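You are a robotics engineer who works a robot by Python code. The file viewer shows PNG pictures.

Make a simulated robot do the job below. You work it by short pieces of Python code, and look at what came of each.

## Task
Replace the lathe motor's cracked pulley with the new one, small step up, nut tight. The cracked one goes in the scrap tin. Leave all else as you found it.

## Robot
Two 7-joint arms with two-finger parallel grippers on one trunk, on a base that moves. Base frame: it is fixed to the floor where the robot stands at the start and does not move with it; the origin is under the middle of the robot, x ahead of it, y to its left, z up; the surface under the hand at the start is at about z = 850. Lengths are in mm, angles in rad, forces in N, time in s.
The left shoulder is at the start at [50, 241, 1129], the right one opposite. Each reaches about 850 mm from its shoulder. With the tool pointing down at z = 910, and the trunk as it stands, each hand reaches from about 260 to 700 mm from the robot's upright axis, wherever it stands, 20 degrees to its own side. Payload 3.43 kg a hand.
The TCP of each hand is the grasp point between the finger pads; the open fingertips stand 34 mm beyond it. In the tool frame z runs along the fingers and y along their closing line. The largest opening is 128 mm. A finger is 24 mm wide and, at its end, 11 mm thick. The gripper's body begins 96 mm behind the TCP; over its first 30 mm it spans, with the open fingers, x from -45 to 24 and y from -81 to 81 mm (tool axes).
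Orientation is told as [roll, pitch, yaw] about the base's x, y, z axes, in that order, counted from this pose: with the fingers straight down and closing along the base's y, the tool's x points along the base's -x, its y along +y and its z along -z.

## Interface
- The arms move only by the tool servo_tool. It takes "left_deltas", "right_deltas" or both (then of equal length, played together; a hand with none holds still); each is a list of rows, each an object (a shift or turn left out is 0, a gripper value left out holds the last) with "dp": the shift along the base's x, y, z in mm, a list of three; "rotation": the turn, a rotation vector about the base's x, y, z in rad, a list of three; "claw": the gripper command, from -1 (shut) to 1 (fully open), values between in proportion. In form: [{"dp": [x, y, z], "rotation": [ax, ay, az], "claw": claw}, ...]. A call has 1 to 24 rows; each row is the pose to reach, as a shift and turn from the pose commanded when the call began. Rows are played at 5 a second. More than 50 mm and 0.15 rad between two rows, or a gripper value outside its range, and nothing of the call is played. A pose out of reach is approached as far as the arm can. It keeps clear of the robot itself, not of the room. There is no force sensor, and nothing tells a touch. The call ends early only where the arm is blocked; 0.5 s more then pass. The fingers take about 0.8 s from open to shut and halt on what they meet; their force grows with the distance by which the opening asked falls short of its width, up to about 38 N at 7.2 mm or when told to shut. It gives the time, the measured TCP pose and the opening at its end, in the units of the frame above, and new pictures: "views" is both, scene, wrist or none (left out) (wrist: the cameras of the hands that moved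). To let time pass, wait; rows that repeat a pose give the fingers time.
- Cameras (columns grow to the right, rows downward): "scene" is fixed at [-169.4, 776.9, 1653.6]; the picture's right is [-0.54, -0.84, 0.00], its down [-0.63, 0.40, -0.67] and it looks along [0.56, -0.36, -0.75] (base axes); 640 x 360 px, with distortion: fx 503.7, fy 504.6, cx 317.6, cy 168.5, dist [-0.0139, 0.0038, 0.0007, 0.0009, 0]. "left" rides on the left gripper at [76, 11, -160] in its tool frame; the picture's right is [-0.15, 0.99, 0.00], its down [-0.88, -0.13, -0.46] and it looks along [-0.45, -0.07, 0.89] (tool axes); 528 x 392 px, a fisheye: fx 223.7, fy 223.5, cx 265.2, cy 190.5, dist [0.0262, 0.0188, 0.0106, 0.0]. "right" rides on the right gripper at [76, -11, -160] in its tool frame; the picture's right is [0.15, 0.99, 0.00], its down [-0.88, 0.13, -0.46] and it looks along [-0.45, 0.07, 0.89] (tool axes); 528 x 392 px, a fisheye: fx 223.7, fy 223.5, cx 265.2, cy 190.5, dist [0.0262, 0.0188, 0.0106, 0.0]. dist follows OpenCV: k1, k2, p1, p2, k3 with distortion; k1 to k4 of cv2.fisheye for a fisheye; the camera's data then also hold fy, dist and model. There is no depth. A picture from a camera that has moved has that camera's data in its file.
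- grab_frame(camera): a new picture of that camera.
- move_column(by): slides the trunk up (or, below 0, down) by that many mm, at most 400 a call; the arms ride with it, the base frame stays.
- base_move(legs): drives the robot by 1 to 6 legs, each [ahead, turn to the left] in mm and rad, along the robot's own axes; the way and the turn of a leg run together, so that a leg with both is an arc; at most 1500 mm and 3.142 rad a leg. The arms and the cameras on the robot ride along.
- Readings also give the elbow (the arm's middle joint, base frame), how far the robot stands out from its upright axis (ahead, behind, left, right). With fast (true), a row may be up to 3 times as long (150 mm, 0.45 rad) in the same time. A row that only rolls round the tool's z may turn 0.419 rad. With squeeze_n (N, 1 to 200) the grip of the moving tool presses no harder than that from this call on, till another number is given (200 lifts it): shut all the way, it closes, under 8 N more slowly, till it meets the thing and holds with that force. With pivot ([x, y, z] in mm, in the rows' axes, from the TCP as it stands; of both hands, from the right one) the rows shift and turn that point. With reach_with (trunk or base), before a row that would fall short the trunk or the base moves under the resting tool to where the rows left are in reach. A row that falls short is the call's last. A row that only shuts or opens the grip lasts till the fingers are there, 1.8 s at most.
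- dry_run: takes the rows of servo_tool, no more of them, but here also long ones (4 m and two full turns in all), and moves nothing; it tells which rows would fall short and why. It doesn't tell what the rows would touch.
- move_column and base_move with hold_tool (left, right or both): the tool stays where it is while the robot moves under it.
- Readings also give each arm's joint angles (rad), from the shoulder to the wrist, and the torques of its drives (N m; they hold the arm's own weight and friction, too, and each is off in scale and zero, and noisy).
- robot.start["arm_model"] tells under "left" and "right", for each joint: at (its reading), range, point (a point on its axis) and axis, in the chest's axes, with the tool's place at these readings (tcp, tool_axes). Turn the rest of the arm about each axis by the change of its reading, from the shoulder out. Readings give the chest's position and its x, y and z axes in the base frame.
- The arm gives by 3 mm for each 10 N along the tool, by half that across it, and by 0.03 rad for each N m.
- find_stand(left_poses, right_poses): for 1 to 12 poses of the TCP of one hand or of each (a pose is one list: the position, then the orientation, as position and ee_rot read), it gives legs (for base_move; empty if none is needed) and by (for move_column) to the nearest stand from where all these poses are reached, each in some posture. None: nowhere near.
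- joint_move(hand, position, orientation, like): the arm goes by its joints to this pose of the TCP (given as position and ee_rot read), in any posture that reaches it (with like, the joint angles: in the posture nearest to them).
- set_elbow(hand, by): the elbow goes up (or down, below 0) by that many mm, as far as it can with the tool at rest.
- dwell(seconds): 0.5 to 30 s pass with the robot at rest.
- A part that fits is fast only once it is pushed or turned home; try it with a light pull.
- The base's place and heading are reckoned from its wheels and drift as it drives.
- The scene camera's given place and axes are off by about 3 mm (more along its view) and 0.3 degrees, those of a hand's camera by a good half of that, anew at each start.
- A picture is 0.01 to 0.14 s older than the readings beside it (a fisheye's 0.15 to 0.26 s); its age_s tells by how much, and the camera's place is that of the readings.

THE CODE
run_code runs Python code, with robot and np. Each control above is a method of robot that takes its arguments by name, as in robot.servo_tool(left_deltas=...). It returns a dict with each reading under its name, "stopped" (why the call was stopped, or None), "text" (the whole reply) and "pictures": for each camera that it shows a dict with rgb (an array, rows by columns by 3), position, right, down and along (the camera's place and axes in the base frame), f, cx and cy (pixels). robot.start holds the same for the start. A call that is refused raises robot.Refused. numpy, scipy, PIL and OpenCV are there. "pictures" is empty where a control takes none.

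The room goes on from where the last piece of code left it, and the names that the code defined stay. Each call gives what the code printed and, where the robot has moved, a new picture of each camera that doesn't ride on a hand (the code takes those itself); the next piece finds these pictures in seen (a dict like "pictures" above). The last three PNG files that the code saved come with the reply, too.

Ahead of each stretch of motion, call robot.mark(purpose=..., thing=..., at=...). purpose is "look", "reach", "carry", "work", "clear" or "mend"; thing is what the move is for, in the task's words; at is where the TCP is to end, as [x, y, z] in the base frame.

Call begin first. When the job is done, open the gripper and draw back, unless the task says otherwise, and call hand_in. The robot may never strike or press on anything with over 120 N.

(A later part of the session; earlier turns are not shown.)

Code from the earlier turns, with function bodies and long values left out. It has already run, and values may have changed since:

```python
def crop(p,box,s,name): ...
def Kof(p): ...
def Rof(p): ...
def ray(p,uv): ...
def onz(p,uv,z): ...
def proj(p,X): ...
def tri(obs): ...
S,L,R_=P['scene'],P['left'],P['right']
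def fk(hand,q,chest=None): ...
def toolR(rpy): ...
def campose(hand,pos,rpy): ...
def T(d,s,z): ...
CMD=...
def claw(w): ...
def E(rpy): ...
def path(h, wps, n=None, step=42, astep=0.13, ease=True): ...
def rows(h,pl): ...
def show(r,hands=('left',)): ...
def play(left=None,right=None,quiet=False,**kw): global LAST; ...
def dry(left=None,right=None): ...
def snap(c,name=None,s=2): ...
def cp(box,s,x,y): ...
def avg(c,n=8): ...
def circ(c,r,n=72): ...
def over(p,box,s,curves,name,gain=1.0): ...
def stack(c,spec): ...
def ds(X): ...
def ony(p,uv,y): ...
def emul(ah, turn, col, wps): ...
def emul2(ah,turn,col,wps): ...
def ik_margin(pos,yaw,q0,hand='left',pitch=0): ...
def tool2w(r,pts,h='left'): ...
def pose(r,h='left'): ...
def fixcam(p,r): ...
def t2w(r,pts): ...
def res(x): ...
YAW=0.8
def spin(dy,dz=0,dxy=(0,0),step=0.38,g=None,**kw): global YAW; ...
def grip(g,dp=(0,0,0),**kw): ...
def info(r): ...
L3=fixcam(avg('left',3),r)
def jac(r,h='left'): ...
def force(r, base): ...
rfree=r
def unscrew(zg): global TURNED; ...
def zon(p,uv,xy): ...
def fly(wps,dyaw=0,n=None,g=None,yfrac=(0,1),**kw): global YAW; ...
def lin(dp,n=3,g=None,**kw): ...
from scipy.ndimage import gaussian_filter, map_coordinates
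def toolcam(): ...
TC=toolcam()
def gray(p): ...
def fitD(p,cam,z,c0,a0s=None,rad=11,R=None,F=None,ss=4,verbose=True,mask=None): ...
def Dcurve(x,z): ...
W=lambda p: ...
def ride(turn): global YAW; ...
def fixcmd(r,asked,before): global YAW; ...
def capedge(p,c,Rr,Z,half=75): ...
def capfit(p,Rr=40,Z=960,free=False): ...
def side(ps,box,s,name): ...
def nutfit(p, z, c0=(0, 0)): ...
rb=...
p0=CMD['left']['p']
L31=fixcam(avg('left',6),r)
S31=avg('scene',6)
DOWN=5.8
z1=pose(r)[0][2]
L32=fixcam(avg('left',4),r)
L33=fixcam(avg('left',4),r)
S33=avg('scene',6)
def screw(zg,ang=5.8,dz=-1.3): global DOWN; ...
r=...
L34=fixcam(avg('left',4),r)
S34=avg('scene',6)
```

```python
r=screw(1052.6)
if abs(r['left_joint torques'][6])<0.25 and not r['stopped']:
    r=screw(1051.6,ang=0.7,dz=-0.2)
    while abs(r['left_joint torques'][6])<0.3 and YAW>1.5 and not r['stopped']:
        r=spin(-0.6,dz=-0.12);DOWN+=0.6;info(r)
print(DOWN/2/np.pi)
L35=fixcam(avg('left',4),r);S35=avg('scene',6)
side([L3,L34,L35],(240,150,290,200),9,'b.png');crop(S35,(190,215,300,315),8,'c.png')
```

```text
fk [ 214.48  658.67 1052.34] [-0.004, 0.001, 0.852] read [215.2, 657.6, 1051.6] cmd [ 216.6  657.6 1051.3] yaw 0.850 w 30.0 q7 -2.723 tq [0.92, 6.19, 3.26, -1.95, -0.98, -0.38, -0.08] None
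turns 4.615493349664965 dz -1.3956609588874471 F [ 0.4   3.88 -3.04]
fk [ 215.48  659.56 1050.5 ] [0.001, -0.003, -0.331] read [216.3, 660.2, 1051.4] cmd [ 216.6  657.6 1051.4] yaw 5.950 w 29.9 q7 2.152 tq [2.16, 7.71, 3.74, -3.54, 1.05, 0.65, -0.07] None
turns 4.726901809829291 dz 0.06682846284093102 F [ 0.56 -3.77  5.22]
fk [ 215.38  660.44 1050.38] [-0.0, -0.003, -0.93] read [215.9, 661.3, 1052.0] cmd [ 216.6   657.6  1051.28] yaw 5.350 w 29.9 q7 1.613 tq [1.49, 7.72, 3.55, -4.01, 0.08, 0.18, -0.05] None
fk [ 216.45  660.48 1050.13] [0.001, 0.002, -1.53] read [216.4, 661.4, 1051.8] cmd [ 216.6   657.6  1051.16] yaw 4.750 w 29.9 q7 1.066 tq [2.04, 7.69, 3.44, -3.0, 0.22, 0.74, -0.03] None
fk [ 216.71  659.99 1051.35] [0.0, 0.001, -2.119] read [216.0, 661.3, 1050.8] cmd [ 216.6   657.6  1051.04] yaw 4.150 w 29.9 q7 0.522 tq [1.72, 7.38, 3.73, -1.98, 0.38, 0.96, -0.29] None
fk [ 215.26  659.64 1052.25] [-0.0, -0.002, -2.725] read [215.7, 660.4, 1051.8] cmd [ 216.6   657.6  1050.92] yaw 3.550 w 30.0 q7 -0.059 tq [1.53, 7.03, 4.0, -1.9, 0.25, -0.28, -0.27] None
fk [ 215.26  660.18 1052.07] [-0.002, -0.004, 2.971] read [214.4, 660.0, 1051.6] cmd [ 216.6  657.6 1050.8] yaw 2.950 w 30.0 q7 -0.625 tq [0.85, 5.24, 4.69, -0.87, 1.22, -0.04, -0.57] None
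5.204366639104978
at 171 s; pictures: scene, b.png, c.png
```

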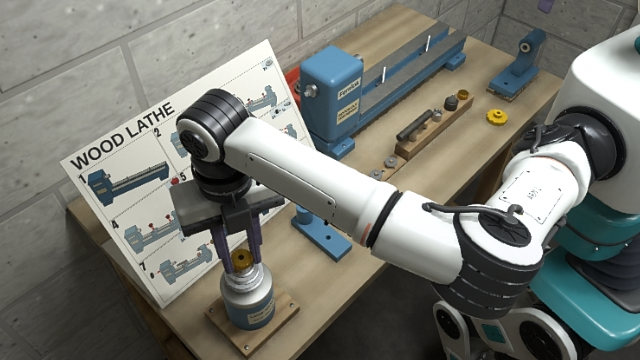

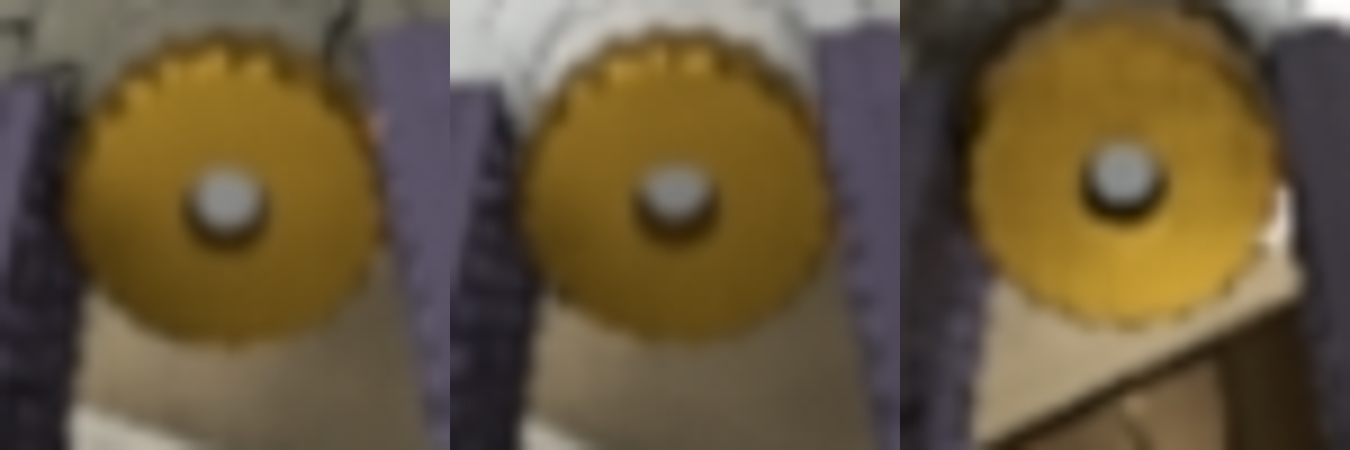

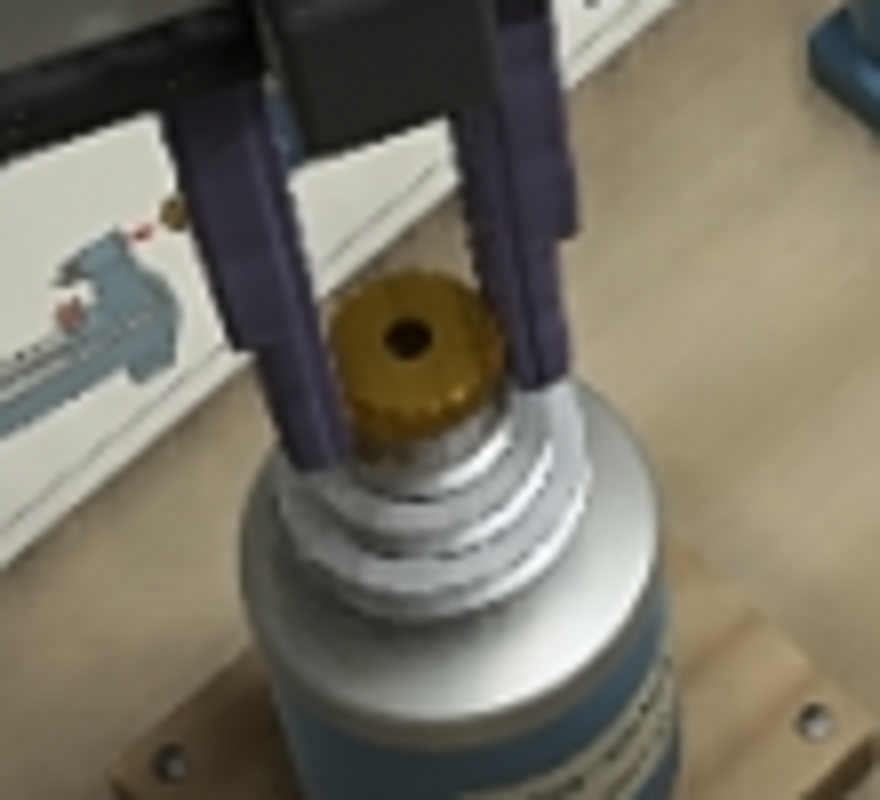

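```python
def knurl(p,cam,z,c0,rr=(14.6,16.2),amask=None):
    g=p['rgb'].astype(float);g=g[...,0]-g[...,2]*0.0
    a=np.radians(np.arange(0,360,1.));out=[]
    for R_k in np.linspace(rr[0],rr[1],5):
        u=proj(cam,np.c_[c0[0]+R_k*np.cos(a),c0[1]+R_k*np.sin(a),np.full(360,z)]);out.append(map_coordinates(g,[u[:,1],u[:,0]],order=3))
    v=np.mean(out,0);from scipy.ndimage import gaussian_filter1d as gf
    return a,v-gf(v,9,mode='wrap')
La=fixcam(avg('left',12),r);Sa=avg('scene',12)
r=spin(-0.16,dz=-0.03);DOWN+=0.16;info(r)
Lb=fixcam(avg('left',12),r);Sb=avg('scene',12)
side([La,Lb],(242,146,288,192),14,'b.png');side([Sa,Sb],(226,244,258,276),20,'c.png')
def phase(p):
    c=nutfit(p,23);a,v=knurl(p,TC,23,c);m=(np.abs(np.cos(a))>0.55)
    sp=[abs((v*m*np.exp(-1j*k*a)).sum()) for k in range(12,32)];k=12+int(np.argmax(sp))
    return c,k,{kk:round(float(-np.angle((v*m*np.exp(-1j*kk*a)).sum())/kk),3) for kk in (k,)},np.round(sp).tolist()
for p in (La,Lb): print(phase(p))
```

```text
fk [ 216.85  659.82 1051.8 ] [-0.002, -0.006, 2.803] read [216.1, 660.5, 1052.5] cmd [ 216.6   657.6  1050.77] yaw 2.790 w 30.2 q7 -0.785 tq [0.83, 5.66, 4.19, -0.73, 0.74, 0.43, -0.43] None
(array([1.64, 0.52]), 18, {18: -0.079}, [185.0, 127.0, 123.0, 113.0, 114.0, 285.0, 415.0, 392.0, 184.0, 105.0, 261.0, 46.0, 23.0, 95.0, 142.0, 38.0, 69.0, 89.0, 97.0, 60.0])
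(array([1.27, 0.6 ]), 20, {20: 0.112}, [88.0, 186.0, 15.0, 116.0, 72.0, 107.0, 115.0, 183.0, 221.0, 207.0, 113.0, 49.0, 86.0, 132.0, 44.0, 81.0, 19.0, 24.0, 74.0, 59.0])
at 172 s; pictures: scene, b.png, c.png
```

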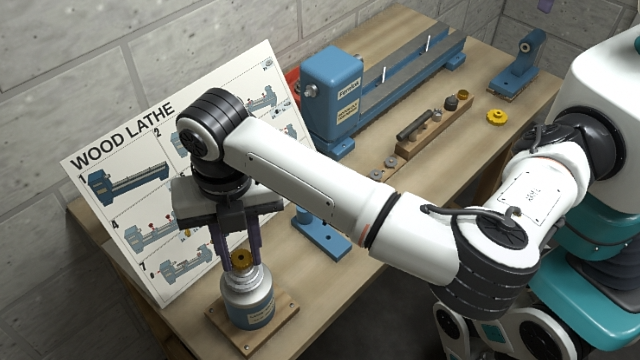

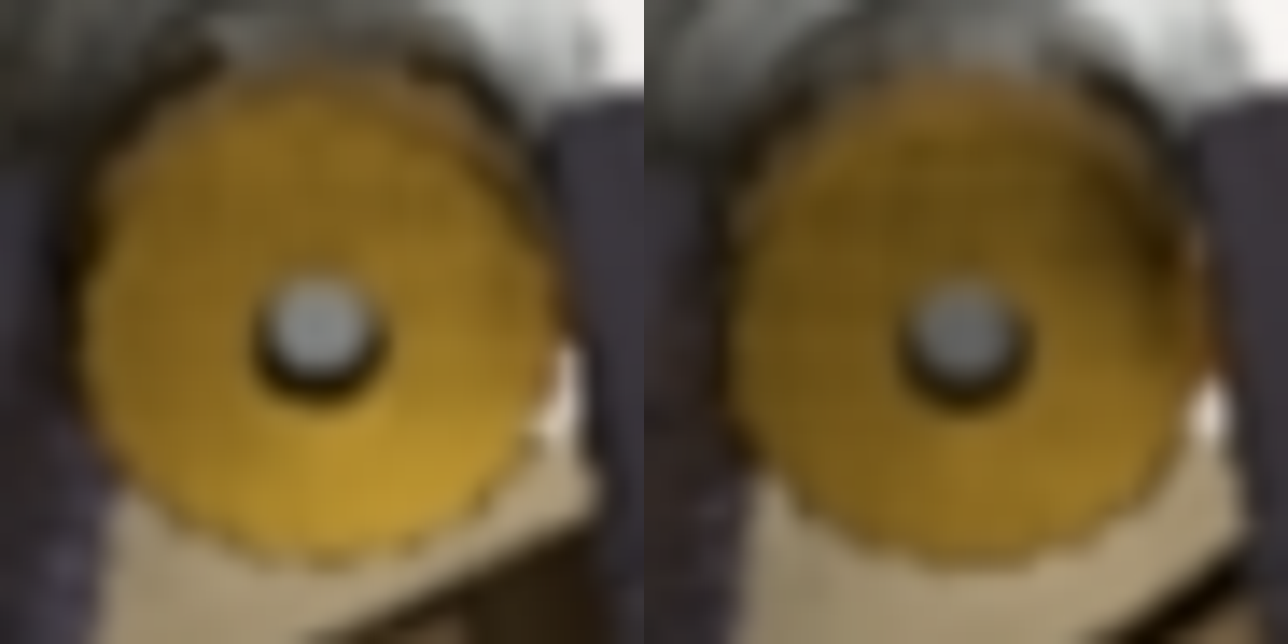

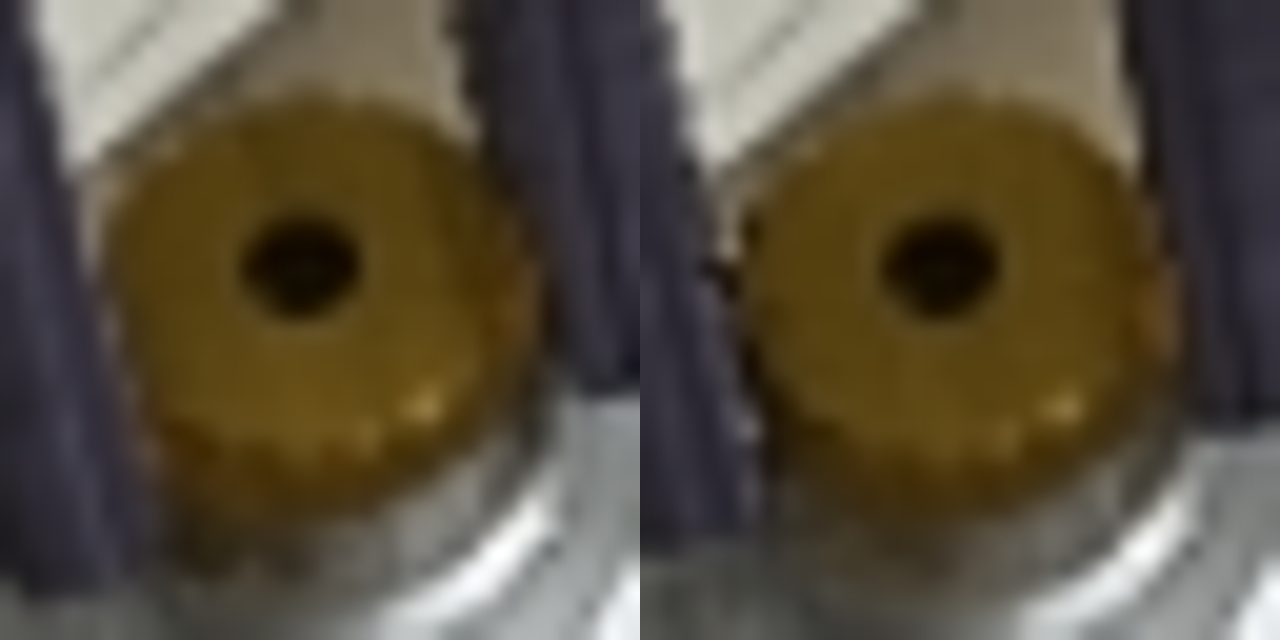

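```python
robot.mark(purpose='clear',thing='nut, tightened',at=[260,430,1190])
r=grip(claw(52));info(r)
p0=CMD['left']['p']
wp=[p0+[0,0,55],[222,620,1150],[245,510,1185],[260,430,1190]]
t=fly(wp,-1.0,g=1.0,yfrac=(0.15,1),test=True);print(t)
if 'every row' in t:
    r=fly(wp,-1.0,g=1.0,yfrac=(0.15,1));info(r)
Sf=avg('scene',12);Lf=fixcam(avg('left',6),r)
side([S,Sf],(212,240,282,315),9,'a.png');side([S,Sf],(0,0,640,360),1.3,'b.png');crop(Lf,(0,0,528,392),2,'l.png')
def ycen(p):
    a=p['rgb'][244:272,226:256].astype(float);m=np.clip(((a[...,0]-a[...,2])/(a[...,0]+1)-0.45)/0.2,0,1);yy,xx=np.mgrid[244:272,226:256];return (m*xx).sum()/m.sum(),(m*yy).sum()/m.sum()
print(ycen(S),ycen(Sf))
```

```text
fk [ 216.26  659.02 1051.86] [0.0, 0.002, 2.792] read [214.7, 658.9, 1052.1] cmd [ 216.6   657.6  1050.77] yaw 2.790 w 51.5 q7 -0.798 tq [1.41, 6.69, 3.87, -2.57, 0.03, 0.0, -0.04] None
every row is in reach
fk [ 257.53  431.7  1190.29] [0.002, -0.001, 1.795] read [258.0, 430.6, 1190.6] cmd [ 260.  430. 1190.] yaw 1.790 w 127.7 q7 -1.157 tq [2.69, 4.98, 2.74, -4.24, -0.11, 0.07, -0.05] None
(np.float64(240.54636173463032), np.float64(259.31680529156404)) (np.float64(240.66862785137207), np.float64(258.77628430532343))
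at 175 s; pictures: scene, a.png, b.png, l.png
```

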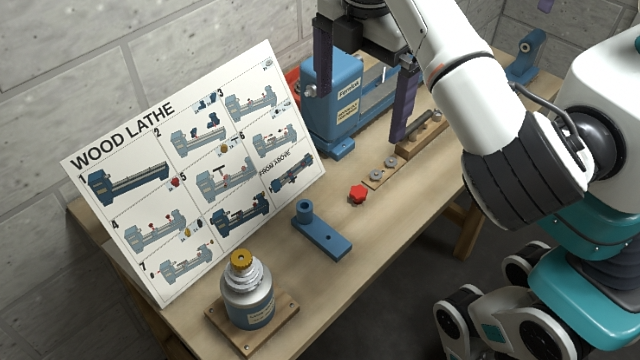

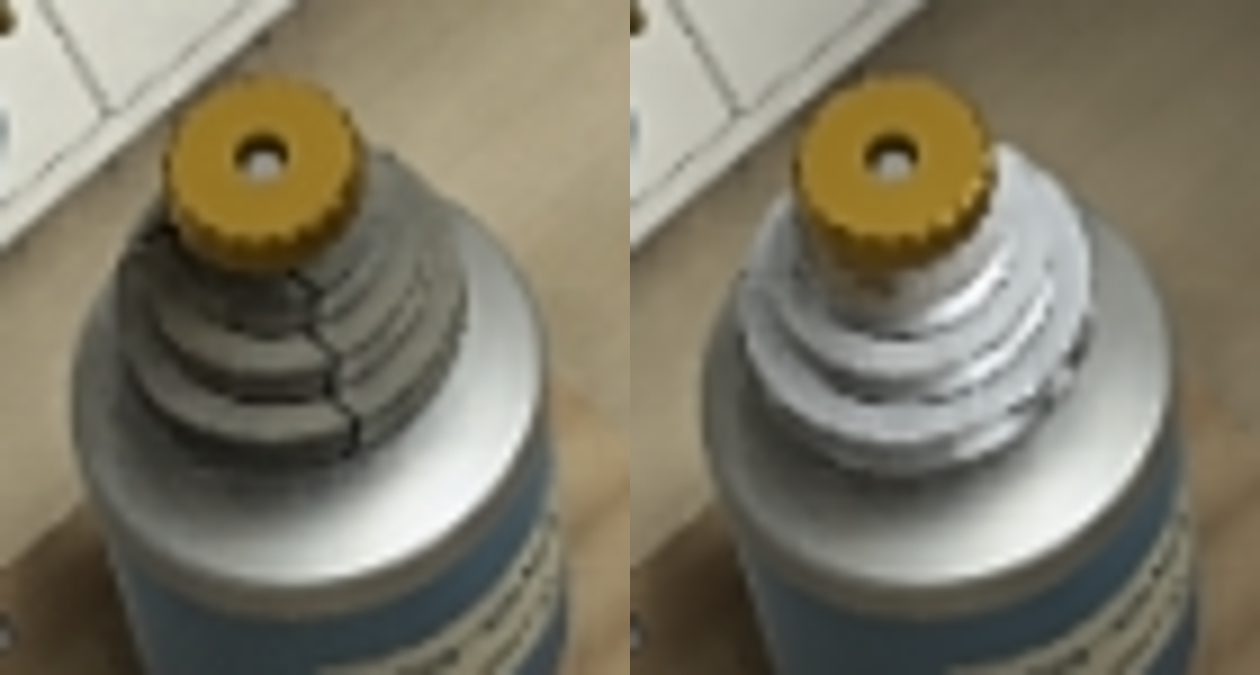

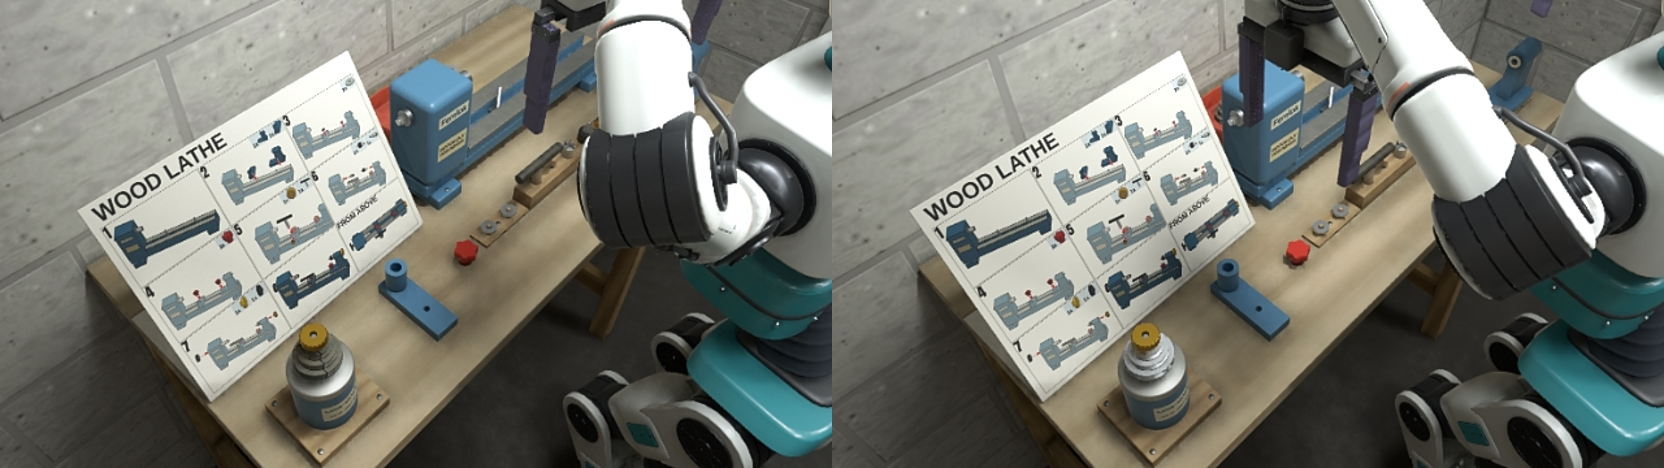

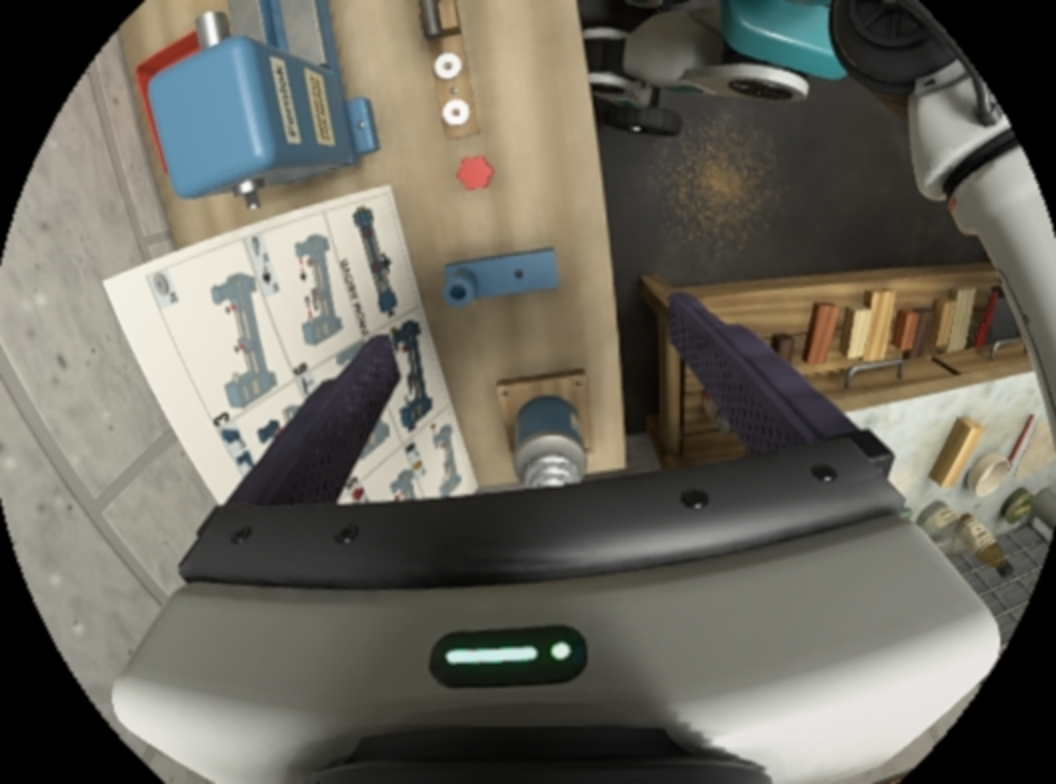

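Request:
hand_in()

```text
Handed in.
```

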